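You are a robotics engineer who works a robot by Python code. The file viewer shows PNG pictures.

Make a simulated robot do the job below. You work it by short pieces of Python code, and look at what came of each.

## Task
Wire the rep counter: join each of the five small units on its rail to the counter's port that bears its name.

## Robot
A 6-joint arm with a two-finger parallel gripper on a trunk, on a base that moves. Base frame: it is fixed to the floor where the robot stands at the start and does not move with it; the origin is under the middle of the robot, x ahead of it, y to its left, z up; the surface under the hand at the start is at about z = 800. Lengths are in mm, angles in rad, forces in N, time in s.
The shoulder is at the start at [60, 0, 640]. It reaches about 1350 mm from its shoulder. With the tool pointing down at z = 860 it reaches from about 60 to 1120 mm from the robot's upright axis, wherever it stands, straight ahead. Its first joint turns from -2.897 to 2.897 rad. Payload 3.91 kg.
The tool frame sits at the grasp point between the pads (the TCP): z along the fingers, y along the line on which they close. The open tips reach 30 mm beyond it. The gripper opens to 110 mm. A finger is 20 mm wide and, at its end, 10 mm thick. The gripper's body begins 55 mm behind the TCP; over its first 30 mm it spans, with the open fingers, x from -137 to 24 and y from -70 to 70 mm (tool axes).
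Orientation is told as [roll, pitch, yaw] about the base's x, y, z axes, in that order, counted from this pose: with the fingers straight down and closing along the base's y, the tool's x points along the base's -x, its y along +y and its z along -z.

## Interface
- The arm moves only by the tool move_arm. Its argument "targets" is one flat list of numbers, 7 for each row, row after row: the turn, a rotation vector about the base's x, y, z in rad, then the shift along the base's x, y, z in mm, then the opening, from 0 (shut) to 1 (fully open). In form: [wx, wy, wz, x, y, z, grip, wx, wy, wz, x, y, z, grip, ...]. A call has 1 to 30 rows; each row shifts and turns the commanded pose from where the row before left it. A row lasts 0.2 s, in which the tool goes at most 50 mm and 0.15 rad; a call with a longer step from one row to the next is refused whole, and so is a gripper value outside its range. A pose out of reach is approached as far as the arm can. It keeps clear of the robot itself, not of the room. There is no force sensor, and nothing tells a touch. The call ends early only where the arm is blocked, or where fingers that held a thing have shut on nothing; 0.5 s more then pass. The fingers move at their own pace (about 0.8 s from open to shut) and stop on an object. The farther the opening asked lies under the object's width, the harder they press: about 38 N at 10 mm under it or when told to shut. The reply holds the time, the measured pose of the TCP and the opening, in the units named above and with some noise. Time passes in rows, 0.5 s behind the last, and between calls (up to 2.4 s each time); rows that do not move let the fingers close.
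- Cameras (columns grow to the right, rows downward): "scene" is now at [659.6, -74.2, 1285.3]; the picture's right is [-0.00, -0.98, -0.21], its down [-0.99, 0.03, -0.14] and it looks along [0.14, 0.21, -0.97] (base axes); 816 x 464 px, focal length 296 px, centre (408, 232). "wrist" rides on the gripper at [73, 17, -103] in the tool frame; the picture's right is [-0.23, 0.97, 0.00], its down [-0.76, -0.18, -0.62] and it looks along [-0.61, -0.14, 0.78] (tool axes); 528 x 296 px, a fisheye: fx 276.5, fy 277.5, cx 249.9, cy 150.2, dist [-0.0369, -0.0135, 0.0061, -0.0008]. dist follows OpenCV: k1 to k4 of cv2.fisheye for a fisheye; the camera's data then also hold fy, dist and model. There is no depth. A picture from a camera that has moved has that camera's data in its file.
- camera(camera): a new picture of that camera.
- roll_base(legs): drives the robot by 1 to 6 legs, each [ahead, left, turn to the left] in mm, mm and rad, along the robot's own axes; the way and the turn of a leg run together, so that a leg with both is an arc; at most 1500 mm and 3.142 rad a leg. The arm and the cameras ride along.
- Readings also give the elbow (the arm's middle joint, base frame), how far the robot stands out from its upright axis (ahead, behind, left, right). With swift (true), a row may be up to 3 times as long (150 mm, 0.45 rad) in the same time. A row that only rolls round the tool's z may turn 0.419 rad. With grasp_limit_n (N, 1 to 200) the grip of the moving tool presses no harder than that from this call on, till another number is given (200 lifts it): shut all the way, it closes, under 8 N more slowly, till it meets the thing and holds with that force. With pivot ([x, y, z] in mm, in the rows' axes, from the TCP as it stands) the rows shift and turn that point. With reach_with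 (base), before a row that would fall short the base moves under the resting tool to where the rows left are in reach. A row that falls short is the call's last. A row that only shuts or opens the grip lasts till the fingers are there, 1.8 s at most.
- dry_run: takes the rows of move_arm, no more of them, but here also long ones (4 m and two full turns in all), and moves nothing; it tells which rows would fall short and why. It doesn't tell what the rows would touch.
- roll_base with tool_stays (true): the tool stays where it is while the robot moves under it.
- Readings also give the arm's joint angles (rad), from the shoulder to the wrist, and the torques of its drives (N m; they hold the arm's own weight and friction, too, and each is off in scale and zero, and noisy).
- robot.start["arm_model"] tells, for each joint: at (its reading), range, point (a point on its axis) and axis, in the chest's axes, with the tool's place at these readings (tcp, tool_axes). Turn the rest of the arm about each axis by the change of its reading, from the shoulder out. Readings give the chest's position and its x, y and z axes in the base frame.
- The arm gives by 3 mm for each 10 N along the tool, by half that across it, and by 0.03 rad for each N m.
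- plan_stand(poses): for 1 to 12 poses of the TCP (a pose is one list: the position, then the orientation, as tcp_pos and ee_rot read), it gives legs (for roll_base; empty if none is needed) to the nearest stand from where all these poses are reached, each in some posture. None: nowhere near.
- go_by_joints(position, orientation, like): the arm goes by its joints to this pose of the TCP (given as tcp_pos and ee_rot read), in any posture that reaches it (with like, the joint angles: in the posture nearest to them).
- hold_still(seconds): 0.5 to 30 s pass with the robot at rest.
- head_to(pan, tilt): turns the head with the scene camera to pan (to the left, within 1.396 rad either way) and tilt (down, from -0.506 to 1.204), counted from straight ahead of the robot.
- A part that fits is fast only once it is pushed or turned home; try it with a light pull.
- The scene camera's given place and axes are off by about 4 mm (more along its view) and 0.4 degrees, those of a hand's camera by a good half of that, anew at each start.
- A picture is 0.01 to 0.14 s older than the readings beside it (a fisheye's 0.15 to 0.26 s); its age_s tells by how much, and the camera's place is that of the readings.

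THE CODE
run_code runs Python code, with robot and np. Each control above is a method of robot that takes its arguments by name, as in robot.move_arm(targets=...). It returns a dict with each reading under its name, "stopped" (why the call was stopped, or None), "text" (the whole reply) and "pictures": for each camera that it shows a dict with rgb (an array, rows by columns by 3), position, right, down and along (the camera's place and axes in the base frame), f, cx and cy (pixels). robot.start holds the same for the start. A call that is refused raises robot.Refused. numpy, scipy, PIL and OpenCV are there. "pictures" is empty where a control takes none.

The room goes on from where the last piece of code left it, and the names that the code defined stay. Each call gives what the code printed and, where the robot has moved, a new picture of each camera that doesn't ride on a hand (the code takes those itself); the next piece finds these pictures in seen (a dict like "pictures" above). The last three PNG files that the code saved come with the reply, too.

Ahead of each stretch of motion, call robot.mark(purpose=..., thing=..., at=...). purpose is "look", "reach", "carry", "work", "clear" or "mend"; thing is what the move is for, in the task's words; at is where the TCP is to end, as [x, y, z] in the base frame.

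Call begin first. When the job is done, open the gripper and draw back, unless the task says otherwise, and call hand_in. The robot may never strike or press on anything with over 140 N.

Request:
begin()

```text
The code runs in /workdir/runs/start0.
t: 0.0
tcp_pos: [536.4, -93.2, 1238.9]
ee_rot: [0.001, 0.001, -0.001]
grip_width: 110.0
joint angles: [0.192, -0.119, 0.0, 1.375, 0.0, 1.883, -0.192]
joint torques: [-0.81, -18.16, 0.06, -20.09, -0.06, -0.22, 0.21]
elbow: [35.8, 6.5, 1232.5]
robot x, y, heading: [-3.4, 0.1, 0.003]
stands out: [675.0, 305.0, 305.0, 305.0]
chest position: [61.2, -0.6, 639.8]
chest axes: [[1.0, 0.0, -0.0023], [0.0, 1.0, 0.0003], [0.0023, -0.0003, 1.0]]
head pan, tilt: [0.213, -0.145]
at 0 s; pictures: scene
```

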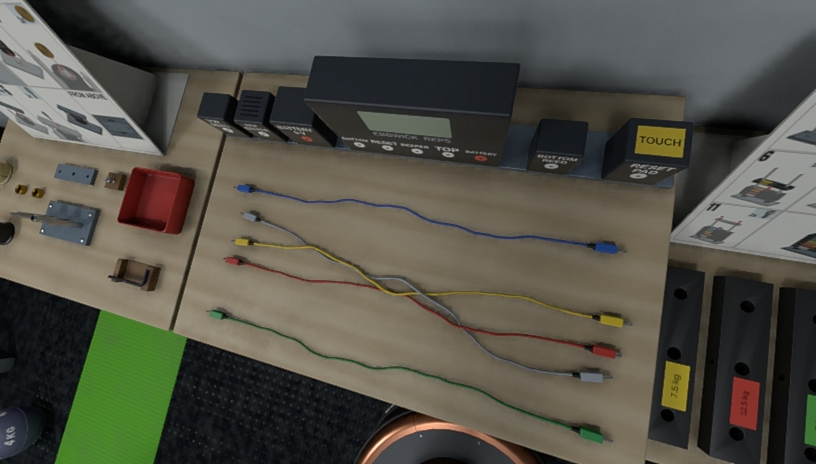

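```python
import numpy as np, cv2
from PIL import Image
s=robot.start
for k,v in s.items():
    if k!='pictures': print(k, v)
for k,p in s['pictures'].items():
    print(k,{a:b for a,b in p.items() if a!='rgb'})
p=robot.camera(camera='scene')
print(p.keys())
w=robot.camera(camera='wrist')
pw=w['pictures']['wrist']
print({a:b for a,b in pw.items() if a!='rgb'})
ps=p['pictures']['scene']
Image.fromarray(ps['rgb']).resize((1632,928),Image.LANCZOS).save('s.png')
Image.fromarray(pw['rgb']).resize((1056,592),Image.LANCZOS).save('w.png')
```

```text
stopped None
text t: 0.0
tcp_pos: [536.4, -93.2, 1238.9]
ee_rot: [0.001, 0.001, -0.001]
grip_width: 110.0
joint angles: [0.192, -0.119, 0.0, 1.375, 0.0, 1.883, -0.192]
joint torques: [-0.81, -18.16, 0.06, -20.09, -0.06, -0.22, 0.21]
elbow: [35.8, 6.5, 1232.5]
robot x, y, heading: [-3.4, 0.1, 0.003]
stands out: [675.0, 305.0, 305.0, 305.0]
chest position: [61.2, -0.6, 639.8]
chest axes: [[1.0, 0.0, -0.0023], [0.0, 1.0, 0.0003], [0.0023, -0.0003, 1.0]]
head pan, tilt: [0.213, -0.145]
t 0.0
tcp_pos [536.4, -93.2, 1238.9]
ee_rot [0.001, 0.001, -0.001]
grip_width 110.0
joint angles [0.192, -0.119, 0.0, 1.375, 0.0, 1.883, -0.192]
joint torques [-0.81, -18.16, 0.06, -20.09, -0.06, -0.22, 0.21]
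elbow [35.8, 6.5, 1232.5]
robot x, y, heading [-3.4, 0.1, 0.003]
stands out [675.0, 305.0, 305.0, 305.0]
chest position [61.2, -0.6, 639.8]
chest axes [[1.0, 0.0, -0.0023], [0.0, 1.0, 0.0003], [0.0023, -0.0003, 1.0]]
head pan, tilt [0.213, -0.145]
arm_model {'at': [0.19216, -0.11798, 0.0, 1.37514, 0.00017, 1.88304, -0.19216], 'range': [[-2.86234, 2.86234], [-1.46608, 2.05949], [0.0, 0.0], [0.03491, 2.56563], [-2.86234, 2.86234], [-2.00713, 2.00713], [-3.00197, 3.00197]], 'point': [[-1.1, 0.1, -149.3], [-1.5, 0.2, 0.7], [-22.4, 4.2, 177.2], [-26.2, 4.9, 594.7], [123.0, -24.2, 693.1], [470.2, -91.8, 808.7], [470.4, -91.8, 738.7]], 'axis': [[0.0023, -0.0003, -1.0], [0.191, 0.9816, 0.0002], [0.0, 0.0, 0.0], [0.191, 0.9816, 0.0002], [0.933, -0.1816, 0.3106], [0.191, 0.9816, 0.0003], [0.0036, -0.0003, -1.0]], 'slides': [False, False, False, False, False, False, False], 'tcp': [470.9, -91.8, 603.7], 'tool_axes': [[-1.0, 0.0, -0.0036], [0.0, 1.0, -0.0003], [0.0036, -0.0003, -1.0]]}
scene {'position': array([ 659.6,  -74.2, 1285.3]), 'right': array([-2.000e-04, -9.773e-01, -2.116e-01]), 'down': array([-0.9897,  0.0305, -0.14  ]), 'along': array([ 0.1433,  0.2094, -0.9673]), 'f': 296.4, 'cx': 408.0, 'cy': 232.0, 'age_s': 0.018}
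wrist {'position': array([ 464.3,  -74.8, 1342.9]), 'right': array([0.2274, 0.9738, 0.002 ]), 'down': array([ 0.7615, -0.1791,  0.6229]), 'along': array([ 0.607 , -0.1402, -0.7823]), 'f': 276.5, 'cx': 249.9, 'cy': 150.2, 'fy': 277.5, 'dist': array([-0.0369, -0.0135,  0.0061, -0.0008]), 'model': 'fisheye', 'age_s': 0.18}
dict_keys(['stopped', 'text', 'taken', 'pictures'])
{'position': array([ 464.3,  -74.8, 1342.9]), 'right': array([0.2274, 0.9738, 0.002 ]), 'down': array([ 0.7615, -0.1791,  0.6229]), 'along': array([ 0.607 , -0.1402, -0.7823]), 'f': 276.5, 'cx': 249.9, 'cy': 150.2, 'fy': 277.5, 'dist': array([-0.0369, -0.0135,  0.0061, -0.0008]), 'model': 'fisheye', 'age_s': 0.18}
at 0 s; pictures: s.png, w.png
```

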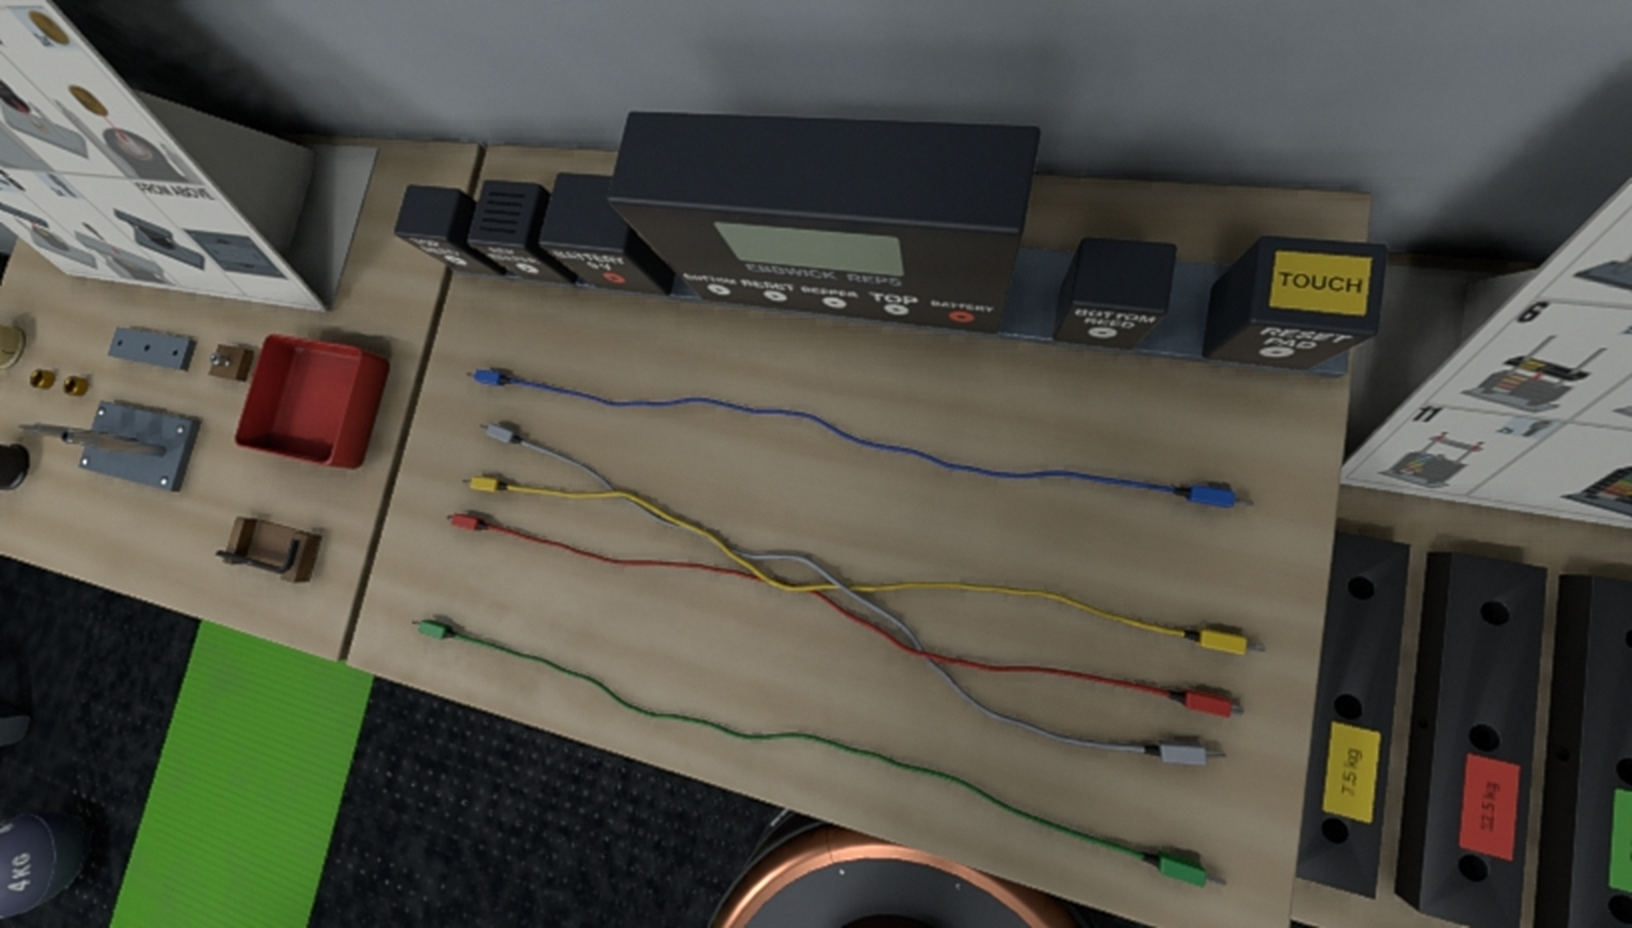

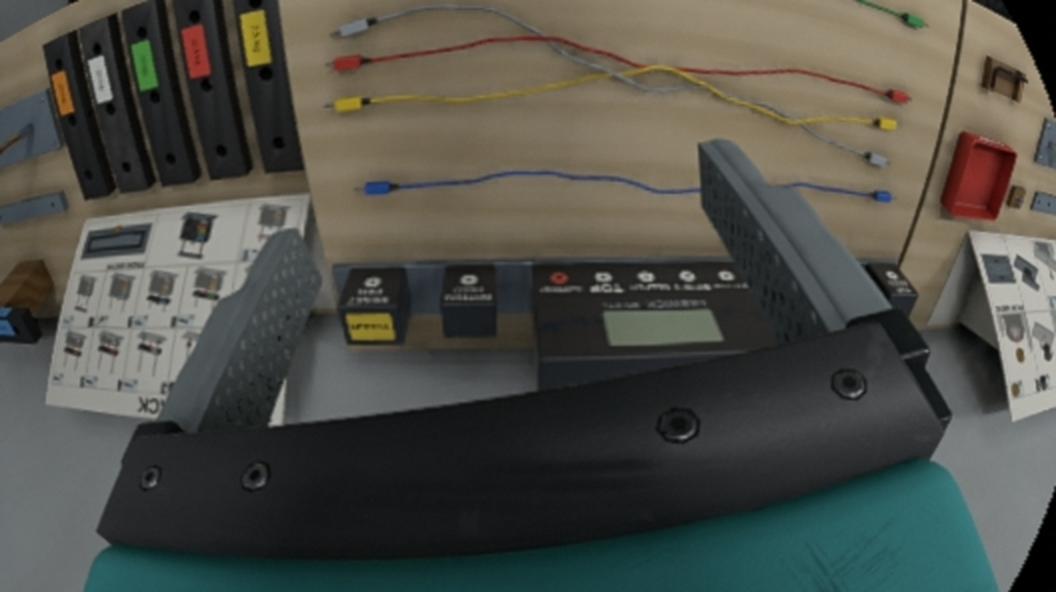

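```python
from scipy.spatial.transform import Rotation as Rot
def snap(cam,n=1):
    ims=[]
    for i in range(n):
        p=robot.camera(camera=cam)['pictures'][cam]
        ims.append(p['rgb'].astype(float))
    p=dict(p); p['rgb']=np.clip(np.mean(ims,0)+0.5,0,255).astype(np.uint8); p['f32']=np.mean(ims,0)
    return p
def camR(p): return np.array([p['right'],p['down'],p['along']]).T
def proj(p,X):
    X=np.atleast_2d(np.array(X,float)); Y=(X-p['position'])@camR(p)
    if 'dist' in p and p.get('model')=='fisheye':
        r=np.hypot(Y[:,0],Y[:,1]); th=np.arctan2(r,Y[:,2]); k=p['dist']
        td=th*(1+k[0]*th**2+k[1]*th**4+k[2]*th**6+k[3]*th**8)
        s=td/np.maximum(r,1e-9)
        return np.c_[p['cx']+p['f']*s*Y[:,0],p['cy']+p['fy']*s*Y[:,1]]
    return np.c_[p['cx']+p['f']*Y[:,0]/Y[:,2],p['cy']+p['f']*Y[:,1]/Y[:,2]]
def ray(p,uv):
    u,v=uv
    if p.get('model')=='fisheye':
        x=(u-p['cx'])/p['f']; y=(v-p['cy'])/p['fy']; td=np.hypot(x,y); th=td; k=p['dist']
        for i in range(20): th=td/(1+k[0]*th**2+k[1]*th**4+k[2]*th**6+k[3]*th**8)
        d=np.array([np.sin(th)*x/max(td,1e-9),np.sin(th)*y/max(td,1e-9),np.cos(th)])
    else:
        d=np.array([(u-p['cx'])/p['f'],(v-p['cy'])/p['f'],1]); d/=np.linalg.norm(d)
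    return camR(p)@d
def onplane(p,uv,val,ax=2):
    d=ray(p,uv); o=np.array(p['position']); return o+d*(val-o[ax])/d[ax]
def tri(obs):
    A=np.zeros((3,3)); b=np.zeros(3)
    for p,uv in obs:
        d=ray(p,uv); M=np.eye(3)-np.outer(d,d); A+=M; b+=M@p['position']
    X=np.linalg.solve(A,b)
    return X,[np.round(proj(p,X)[0]-np.array(uv),1) for p,uv in obs]
def crop(p,box,sc,name=None,pts=None,gamma=1.0,grid=10):
    x0,y0,x1,y1=box
    im=p['rgb'][y0:y1,x0:x1]
    if gamma!=1: im=(255*(im/255.)**gamma).astype(np.uint8)
    im=cv2.resize(im,None,fx=sc,fy=sc,interpolation=cv2.INTER_CUBIC)
    im=np.ascontiguousarray(im)
    if grid:
        for x in range((x0//grid+1)*grid,x1,grid):
            X=int((x-x0+0.5)*sc); cv2.line(im,(X,0),(X,6),(255,255,0),1)
            if x%(2*grid)==0: cv2.putText(im,str(x),(X-12,18),0,0.4,(255,255,0),1)
        for y in range((y0//grid+1)*grid,y1,grid):
            Y=int((y-y0+0.5)*sc); cv2.line(im,(0,Y),(6,Y),(255,255,0),1)
            if y%(2*grid)==0: cv2.putText(im,str(y),(8,Y+4),0,0.4,(255,255,0),1)
    if pts is not None:
        for u,v in pts:
            cv2.drawMarker(im,(int((u-x0+0.5)*sc),int((v-y0+0.5)*sc)),(255,0,255),cv2.MARKER_CROSS,9,1)
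    if name: Image.fromarray(im).save(name)
    return im
S0=snap('scene',8); W0=snap('wrist',8)
crop(S0,(185,45,525,185),5,'a.png',gamma=0.7)
crop(S0,(480,45,720,205),6,'b.png',gamma=0.7)
crop(W0,(150,110,480,210),5,'c.png',gamma=0.7)
```

```text
at 0 s; pictures: a.png, b.png, c.png
```

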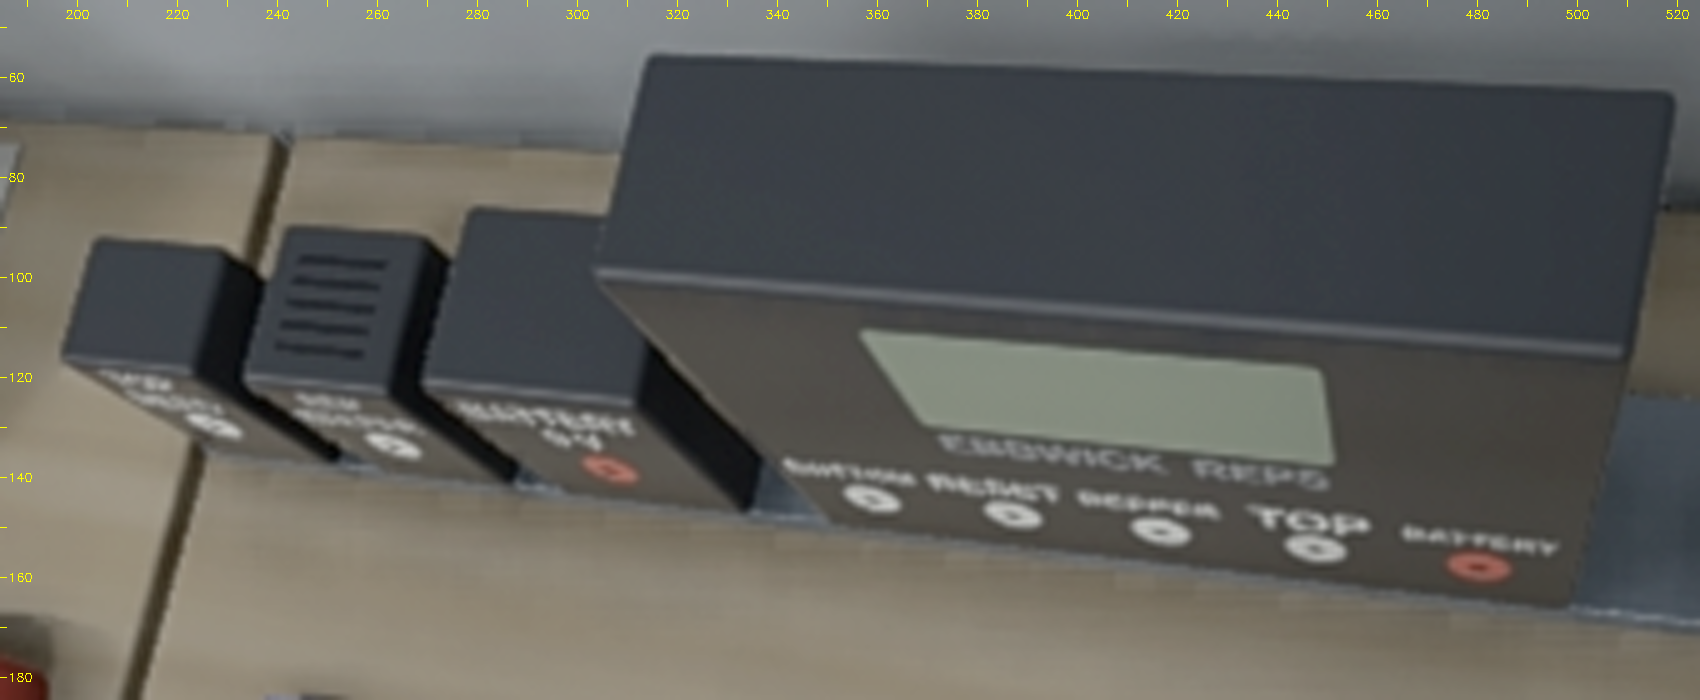

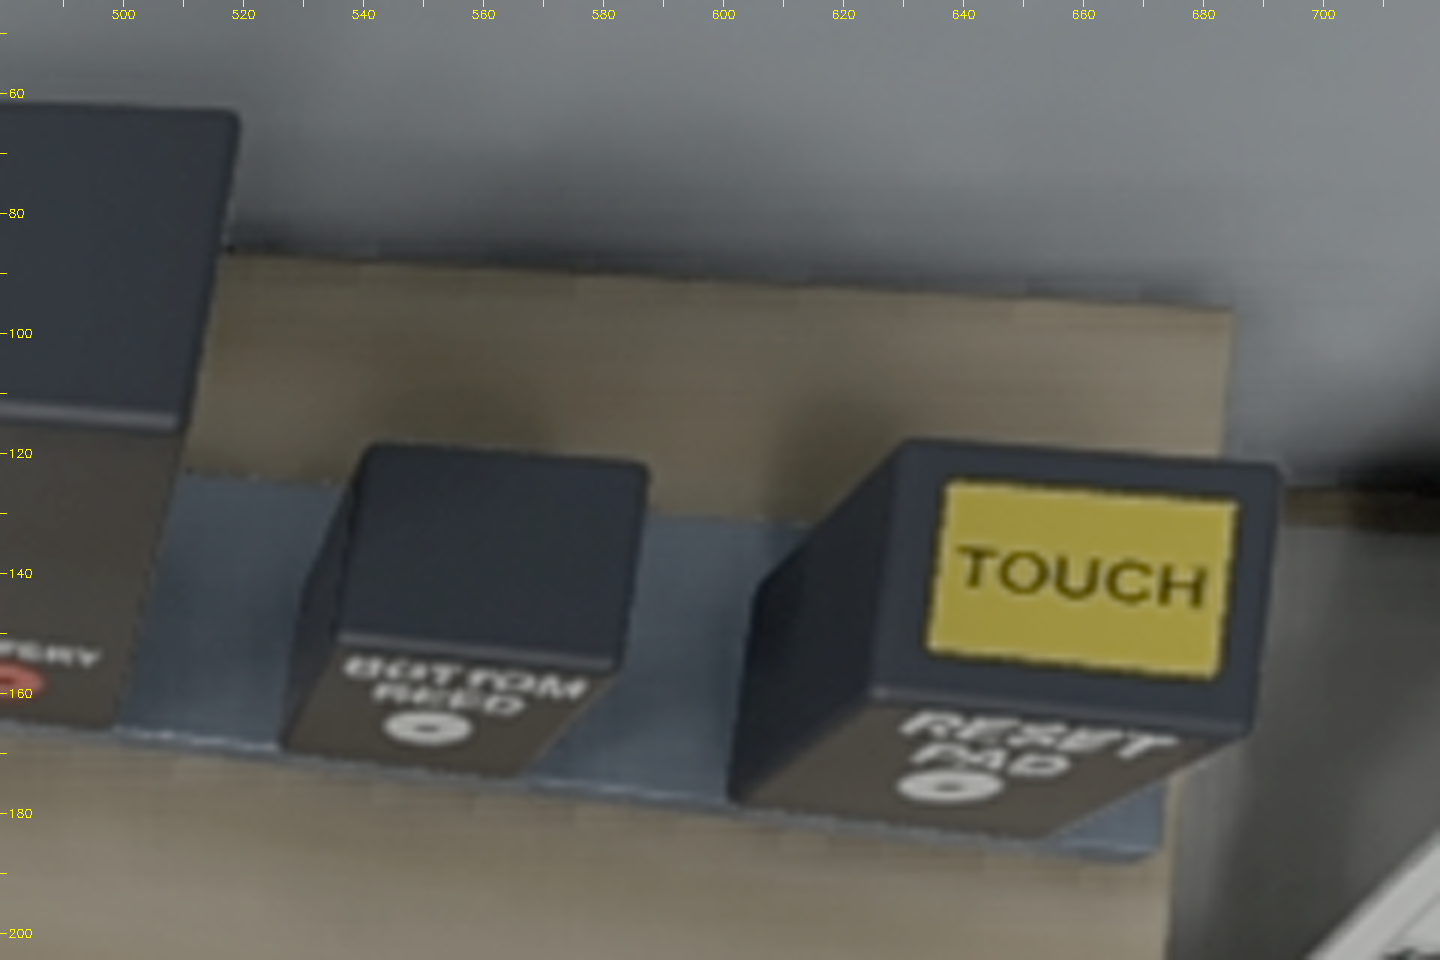

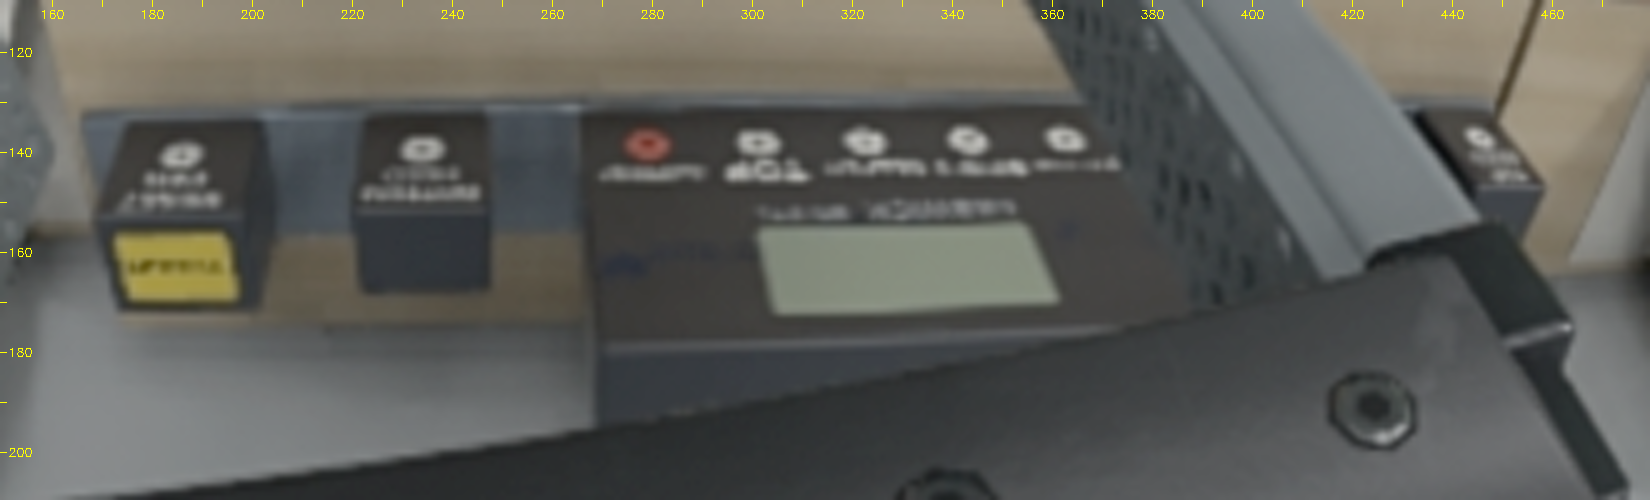

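```python
def uvc(box,sc,X,Y): return (box[0]+X/sc-0.5, box[1]+Y/sc-0.5)
A=((185,45),5);B=((480,45),6);C=((150,110),5)
socS={'uTOP':uvc(*A,213,426),'uBEEP':uvc(*A,393,446),'uBAT':uvc(*A,610,470),'BOT':uvc(*A,872,499),'RES':uvc(*A,1012,515),'BEEP':uvc(*A,1160,531),'TOP':uvc(*A,1316,549),'BAT':uvc(*A,1479,567),'uBOT':uvc(*B,428,729),'uRES':uvc(*B,950,787)}
socW={'uRES':uvc(*C,181,155),'uBOT':uvc(*C,423,149),'BAT':uvc(*C,647,144),'TOP':uvc(*C,758,142),'BEEP':uvc(*C,865,141),'RES':uvc(*C,968,139),'BOT':uvc(*C,1065,138),'uTOP':uvc(*C,1481,138)}
for k in socW:
    print(k,tri([(S0,socS[k]),(W0,socW[k])]))
print('counter top R',tri([(S0,uvc(*A,1626,352)),(W0,uvc(*C,597,347))]))
for k,uv in [('ctl',uvc(*A,596,272)),('ctr',uvc(*A,1626,352)),('cbl',uvc(*A,830,524)),('cbr',uvc(*A,1568,607))]:
    print(k,onplane(S0,uv,805))
crop(S0,(195,170,295,330),7,'a.png')
crop(S0,(555,230,645,455),5,'b.png')
crop(W0,(150,0,480,110),5,'c.png')
```

```text
uRES (array([ 795.95016358, -303.2882279 ,  833.3711439 ]), [array([ 1.9, -0.7]), array([ 0.7, -0.6])])
uBOT (array([ 817.15822783, -191.65749653,  837.02364599]), [array([ 1.1, -0.4]), array([ 0.6, -0.4])])
BAT (array([837.87794587, -92.17301956, 837.14791342]), [array([ 0.8, -0.3]), array([ 0.5, -0.2])])
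TOP (array([847.64465908, -42.28124044, 838.10730863]), [array([ 0.6, -0.2]), array([ 0.4, -0.2])])
BEEP (array([857.69541716,   7.4187952 , 839.0657618 ]), [array([ 0.6, -0.1]), array([ 0.4, -0.1])])
RES (array([867.95420484,  57.3737246 , 838.74095552]), [array([ 0.4, -0.1]), array([ 0.3, -0.1])])
BOT (array([878.54181846, 107.11493821, 838.36381634]), [array([ 0.3, -0.1]), array([ 0.1, -0. ])])
uTOP (array([933.8785113 , 375.70880153, 839.4623779 ]), [array([-0.4, -0.2]), array([-0.2, -0.1])])
counter top R (array([ 834.5314323 , -121.21148791,  963.82215919]), [array([ 1.8, -0.6]), array([ 0.9, -0.4])])
ctl [999.75652445 238.06627072 805.        ]
ctr [ 920.20884693 -141.50802693  805.        ]
cbl [886.6950382 137.1958601 805.       ]
cbr [ 834.33589601 -119.56176241  805.        ]
at 0 s; pictures: a.png, b.png, c.png
```

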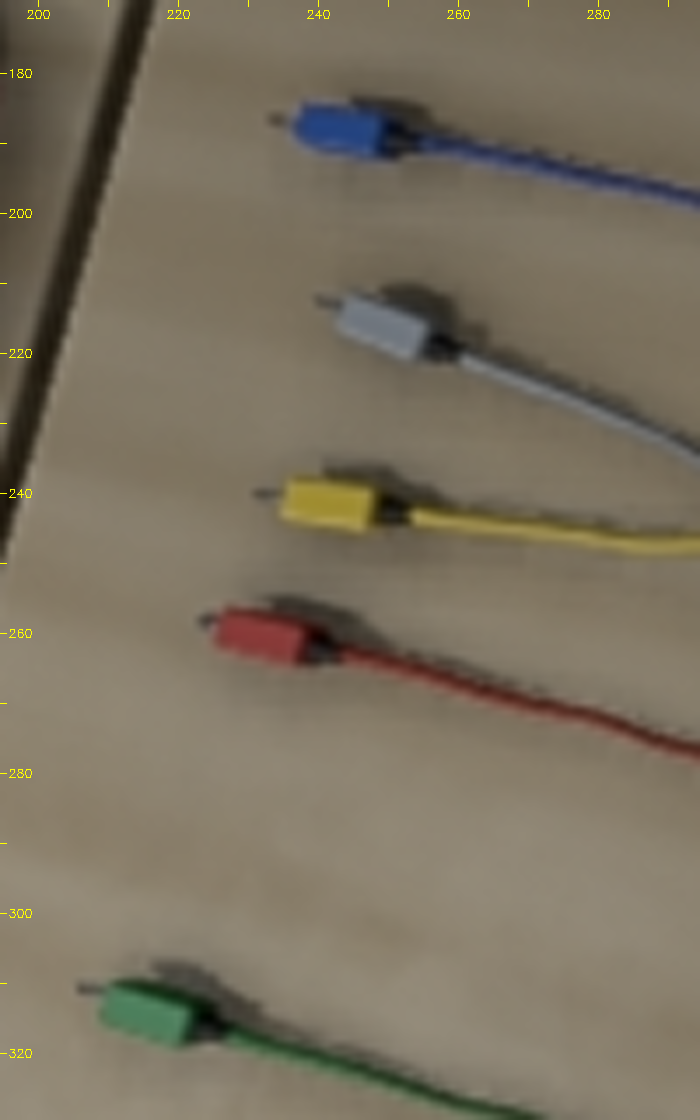

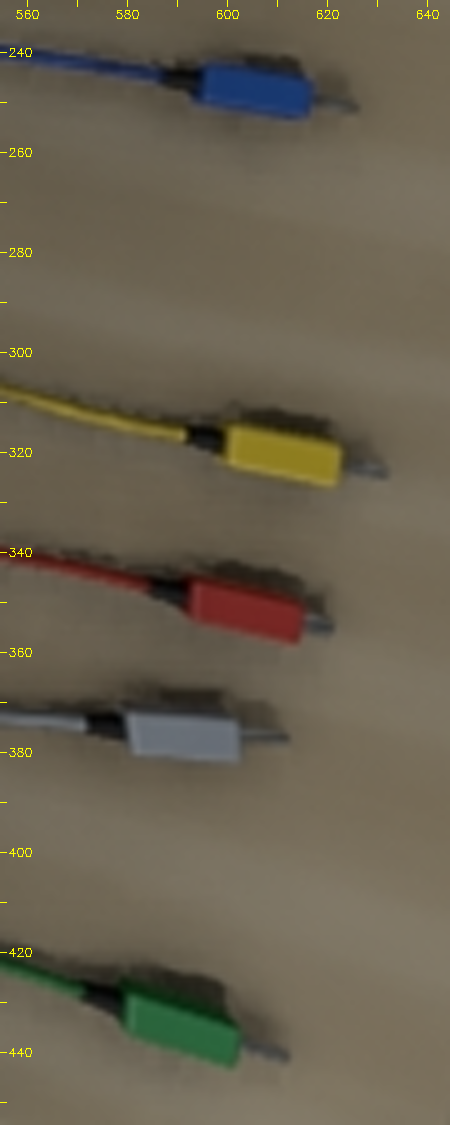

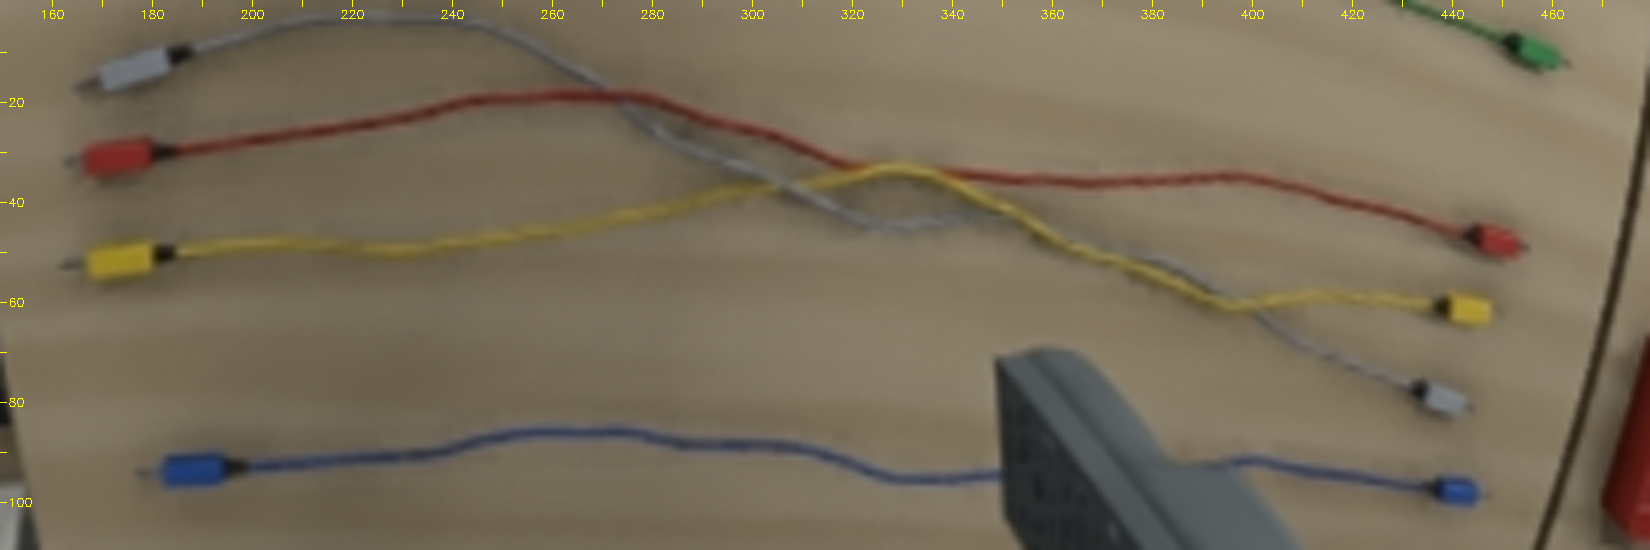

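```python
def topview(p,x0,x1,y0,y1,z,sc,name=None,grid=50,gamma=1):
    # up = +x, left = +y
    xs=np.arange(x1,x0,-1/sc); ys=np.arange(y1,y0,-1/sc)
    XX,YY=np.meshgrid(xs,ys,indexing='ij')
    uv=proj(p,np.c_[XX.ravel(),YY.ravel(),np.full(XX.size,z)]).astype(np.float32)
    im=cv2.remap(p['rgb'],uv[:,0].reshape(XX.shape),uv[:,1].reshape(XX.shape),cv2.INTER_CUBIC)
    if gamma!=1: im=(255*(im/255.)**gamma).astype(np.uint8)
    for x in range(int(np.ceil(x0/grid))*grid,int(x1),grid):
        Y=int((x1-x)*sc); cv2.line(im,(0,Y),(8,Y),(255,255,0),1); cv2.putText(im,str(x),(10,Y+4),0,0.4,(255,255,0),1)
    for y in range(int(np.ceil(y0/grid))*grid,int(y1),grid):
        X=int((y1-y)*sc); cv2.line(im,(X,0),(X,8),(255,255,0),1); cv2.putText(im,str(y),(X-12,20),0,0.4,(255,255,0),1)
    if name: Image.fromarray(im).save(name)
    return im
topview(S0,350,1050,-420,480,803,1.8,'a.png',gamma=0.8)
crop(S0,(280,230,490,350),8,'b.png')
crop(W0,(255,5,425,80),10,'c.png')
a=((195,170),7);b=((555,230),5);c=((150,0),5)
for k,s_,w_ in [('blueR',uvc(*b,255,90),uvc(*c,194,470)),('yelR',uvc(*b,284,455),uvc(*c,120,260)),('redR',uvc(*b,246,610),uvc(*c,117,158)),('greyR',uvc(*b,184,735),uvc(*c,134,69)),
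  ('blueL',uvc(*a,339,130),uvc(*c,1461,491)),('greyL',uvc(*a,383,326),uvc(*c,1445,399)),('yelL',uvc(*a,329,504),uvc(*c,1470,309)),('redL',uvc(*a,265,635),uvc(*c,1499,241)),('greenL',uvc(*a,148,1010),uvc(*c,1537,52))]:
    print(k,tri([(S0,s_),(W0,w_)]),onplane(S0,s_,807))
```

```text
blueR (array([ 700.33594835, -269.97547173,  792.88521034]), [array([ 1.1, -0.3]), array([ 0.5, -0.3])]) [ 698.79085343 -262.93134076  807.        ]
yelR (array([ 595.17964022, -267.37396267,  795.65139153]), [array([ 1.1, -0.1]), array([ 0.6, -0.3])]) [ 596.47044243 -261.42825867  807.        ]
redR (array([ 551.89609464, -254.14362775,  794.89538003]), [array([ 1.1, -0.1]), array([ 0.6, -0.3])]) [ 554.41887574 -248.33183336  807.        ]
greyR (array([ 517.36803075, -235.01346887,  796.0621643 ]), [array([ 1., -0.]), array([ 0.6, -0.3])]) [ 520.45827112 -230.06998514  807.        ]
blueL (array([830.35154529, 366.85254315, 797.84821838]), [array([-0.1, -0.1]), array([-0.1, -0. ])]) [827.03076099 358.18784642 807.        ]
greyL (array([772.5900984 , 346.22691944, 798.9235732 ]), [array([-0.1, -0. ]), array([-0.1, -0. ])]) [770.69244798 339.05587556 807.        ]
yelL (array([723.34436034, 359.61912893, 798.03732731]), [array([0., 0.]), array([-0.,  0.])]) [722.23391928 351.63596402 807.        ]
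redL (array([687.74262291, 379.28568752, 795.63979517]), [array([-0.1,  0. ]), array([-0.1,  0. ])]) [687.12073684 368.4211762  807.        ]
greenL (array([586.5454626 , 404.34947433, 797.06063708]), [array([0.2, 0.1]), array([0.1, 0.1])]) [588.20336047 394.98992363 807.        ]
at 0 s; pictures: a.png, b.png, c.png
```

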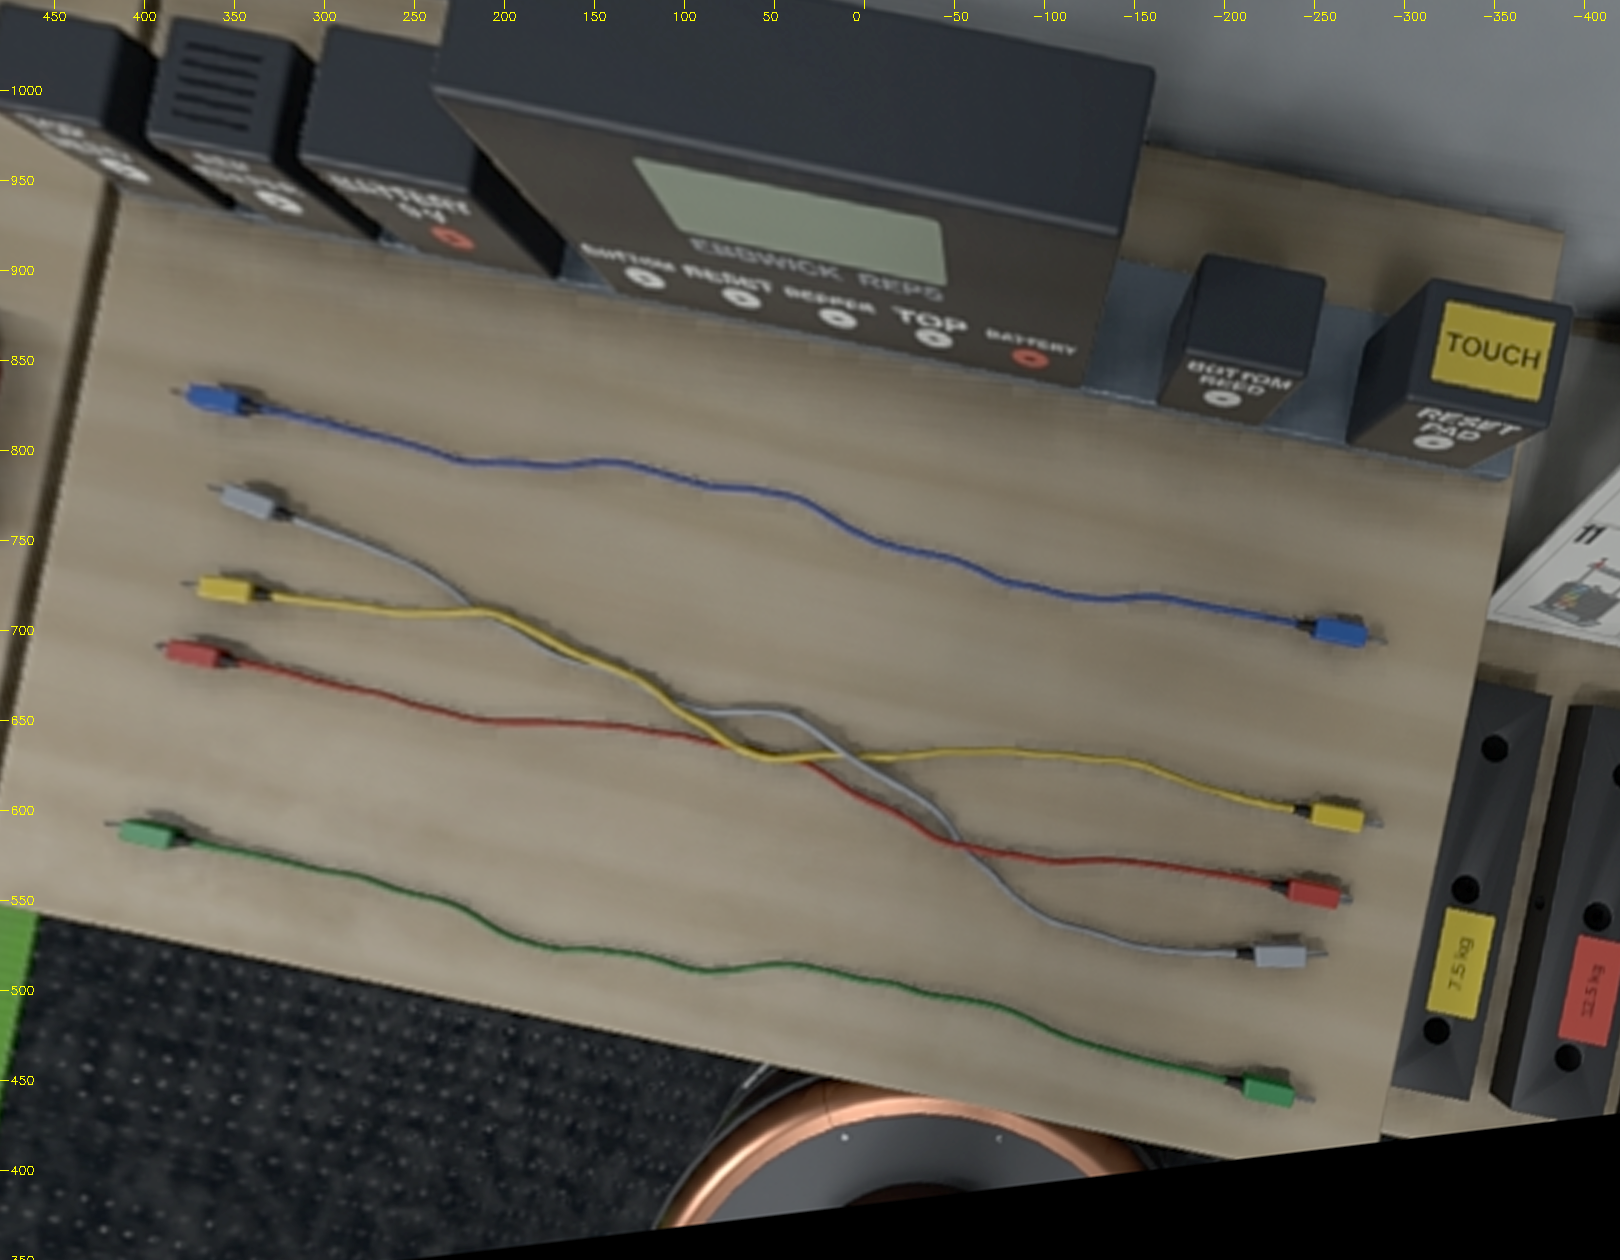

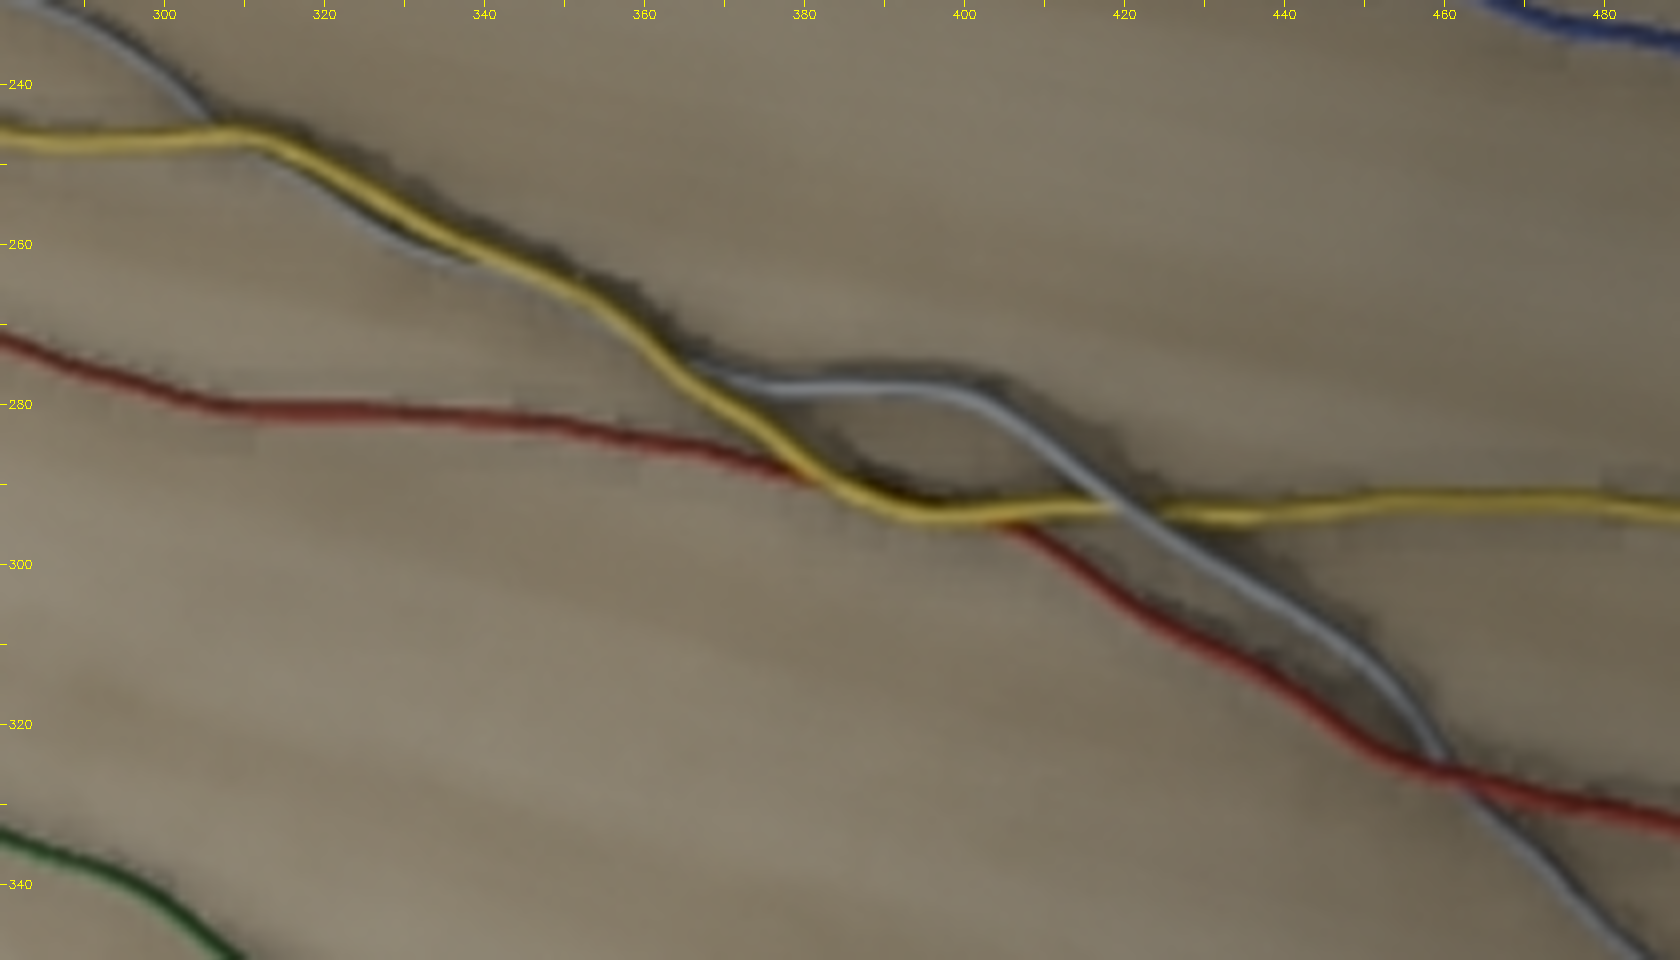

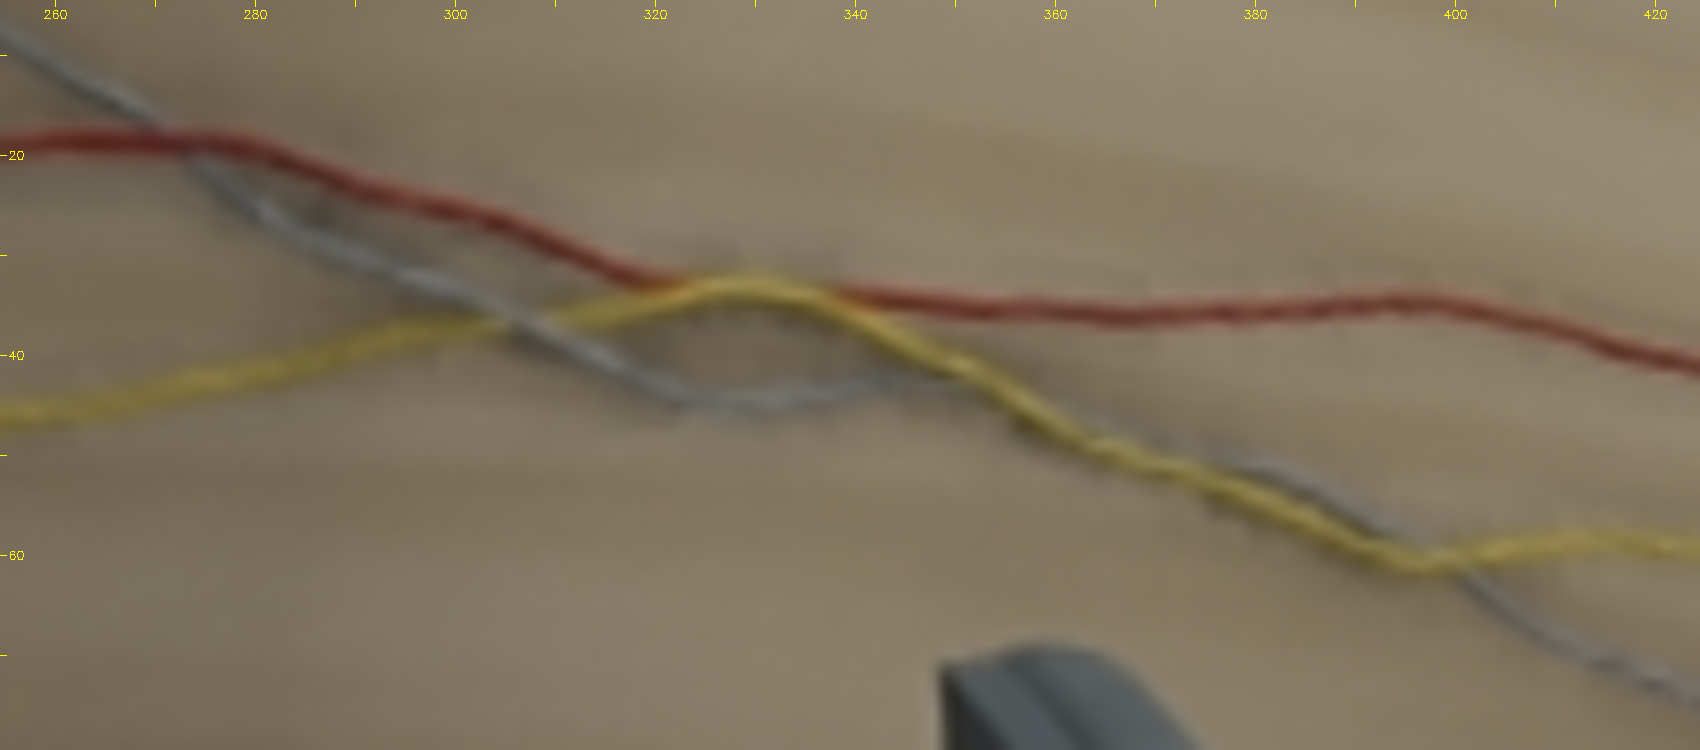

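```python
R0=np.diag([-1.,1,-1])
def Rrpy(r): return Rot.from_euler('xyz',r).as_matrix()@R0
def Ryp(yaw,th,roll=0): return Rot.from_euler('z',yaw).as_matrix()@Rot.from_euler('x',roll).as_matrix()@Rot.from_euler('y',-th).as_matrix()@R0
def rpy(R): return Rot.from_matrix(R@R0).as_euler('xyz')
am=robot.start['arm_model']; chp=np.array(s['chest position']); chR=np.array(s['chest axes']).T
def fk(q,full=False):
    R=np.eye(3); t=np.zeros(3); pts=[]
    for i in range(7):
        a=np.array(am['axis'][i]); pt=np.array(am['point'][i]); pts.append(chp+chR@(R@pt+t))
        if np.linalg.norm(a)<.5: continue
        Ri=Rot.from_rotvec(a/np.linalg.norm(a)*(q[i]-am['at'][i])).as_matrix()
        t=R@(pt-Ri@pt)+t; R=R@Ri
    P=chp+chR@(R@np.array(am['tcp'])+t); Rt=chR@R@np.array(am['tool_axes']).T
    return (P,Rt,pts) if full else (P,Rt)
from scipy.optimize import least_squares
def ik(P,R,q0):
    def f(q):
        p_,r_=fk(q); return np.r_[p_-P,300*Rot.from_matrix(r_@R.T).as_rotvec(),q[2]]
    return least_squares(f,q0).x
q0=np.array(s['joint angles'])
for nm,P,yaw in [('blueL',(828,360,820),1.4),('uBEEP',(900,290,855),-.2),('blueR',(700,-260,820),-1.75),('BEEP',(830,10,855),-.2),('greenL',(587,390,820),1.35),('greenR',(445,-215,820),-1.8),('uRES',(770,-300,855),-.2)]:
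    q=ik(np.array(P),Ryp(yaw,np.radians(48)),q0); print(nm,q.round(2),[x.round() for x in fk(q,True)[2][3:6]])
P=np.array(s['tcp_pos']); R=Rrpy(s['ee_rot'])
print('cam in tool',R.T@(W0['position']-P), (R.T@camR(W0)).T)
pts=[P+R@np.array([x,y,z]) for x in(-10,10) for y in (-65,-55,55,65) for z in (30,0)]+[P+R@np.array([24,y,-55]) for y in (-70,0,70)]+[P+R@np.array([x,0,-55]) for x in (-137,-24)]
crop(W0,(0,0,528,296),3,'a.png',pts=proj(W0,pts),grid=20)
crop(W0,(330,55,480,200),7,'b.png',pts=proj(W0,pts))
crop(W0,(50,100,190,240),7,'c.png',pts=proj(W0,pts))
```

```text
blueL [-0.28  0.39 -0.    1.67  0.99  0.93 -1.69] [array([ 316.,   72., 1172.]), array([ 486.,  120., 1131.]), array([802., 210., 957.])]
uBEEP [-0.43  0.35  0.    1.66 -0.9   0.6   1.26] [array([ 283.,  103., 1182.]), array([ 445.,  178., 1150.]), array([751., 320., 992.])]
blueR [ 0.16  0.24  0.    1.88 -0.91  1.22  2.01] [array([ 244.,  -31., 1205.]), array([ 415.,  -59., 1153.]), array([ 727., -110.,  957.])]
BEEP [-0.07  0.13 -0.    1.96 -0.71  0.3   0.86] [array([ 183.,    8., 1222.]), array([ 358.,   19., 1176.]), array([681.,  40., 992.])]
greenL [-0.46  0.05 -0.    2.13  1.11  0.7  -1.69] [array([ 126.,   32., 1230.]), array([ 279.,  107., 1169.]), array([554., 241., 957.])]
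greenR [ 0.16 -0.16 -0.    2.34 -0.91  1.22  2.09] [array([  11.,    7., 1233.]), array([ 178.,  -19., 1171.]), array([480., -67., 957.])]
uRES [ 0.45  0.13 -0.    1.96  0.68  0.29 -0.82] [array([ 171.,  -54., 1222.]), array([ 329., -130., 1176.]), array([ 621., -270.,  992.])]
cam in tool [  72.22232787   18.43180946 -103.9094498 ] [[-0.22642397  0.97402865 -0.0012524 ]
 [-0.76105544 -0.17771466 -0.62383939]
 [-0.60792189 -0.14037455  0.78155249]]
at 0 s; pictures: a.png, b.png, c.png
```

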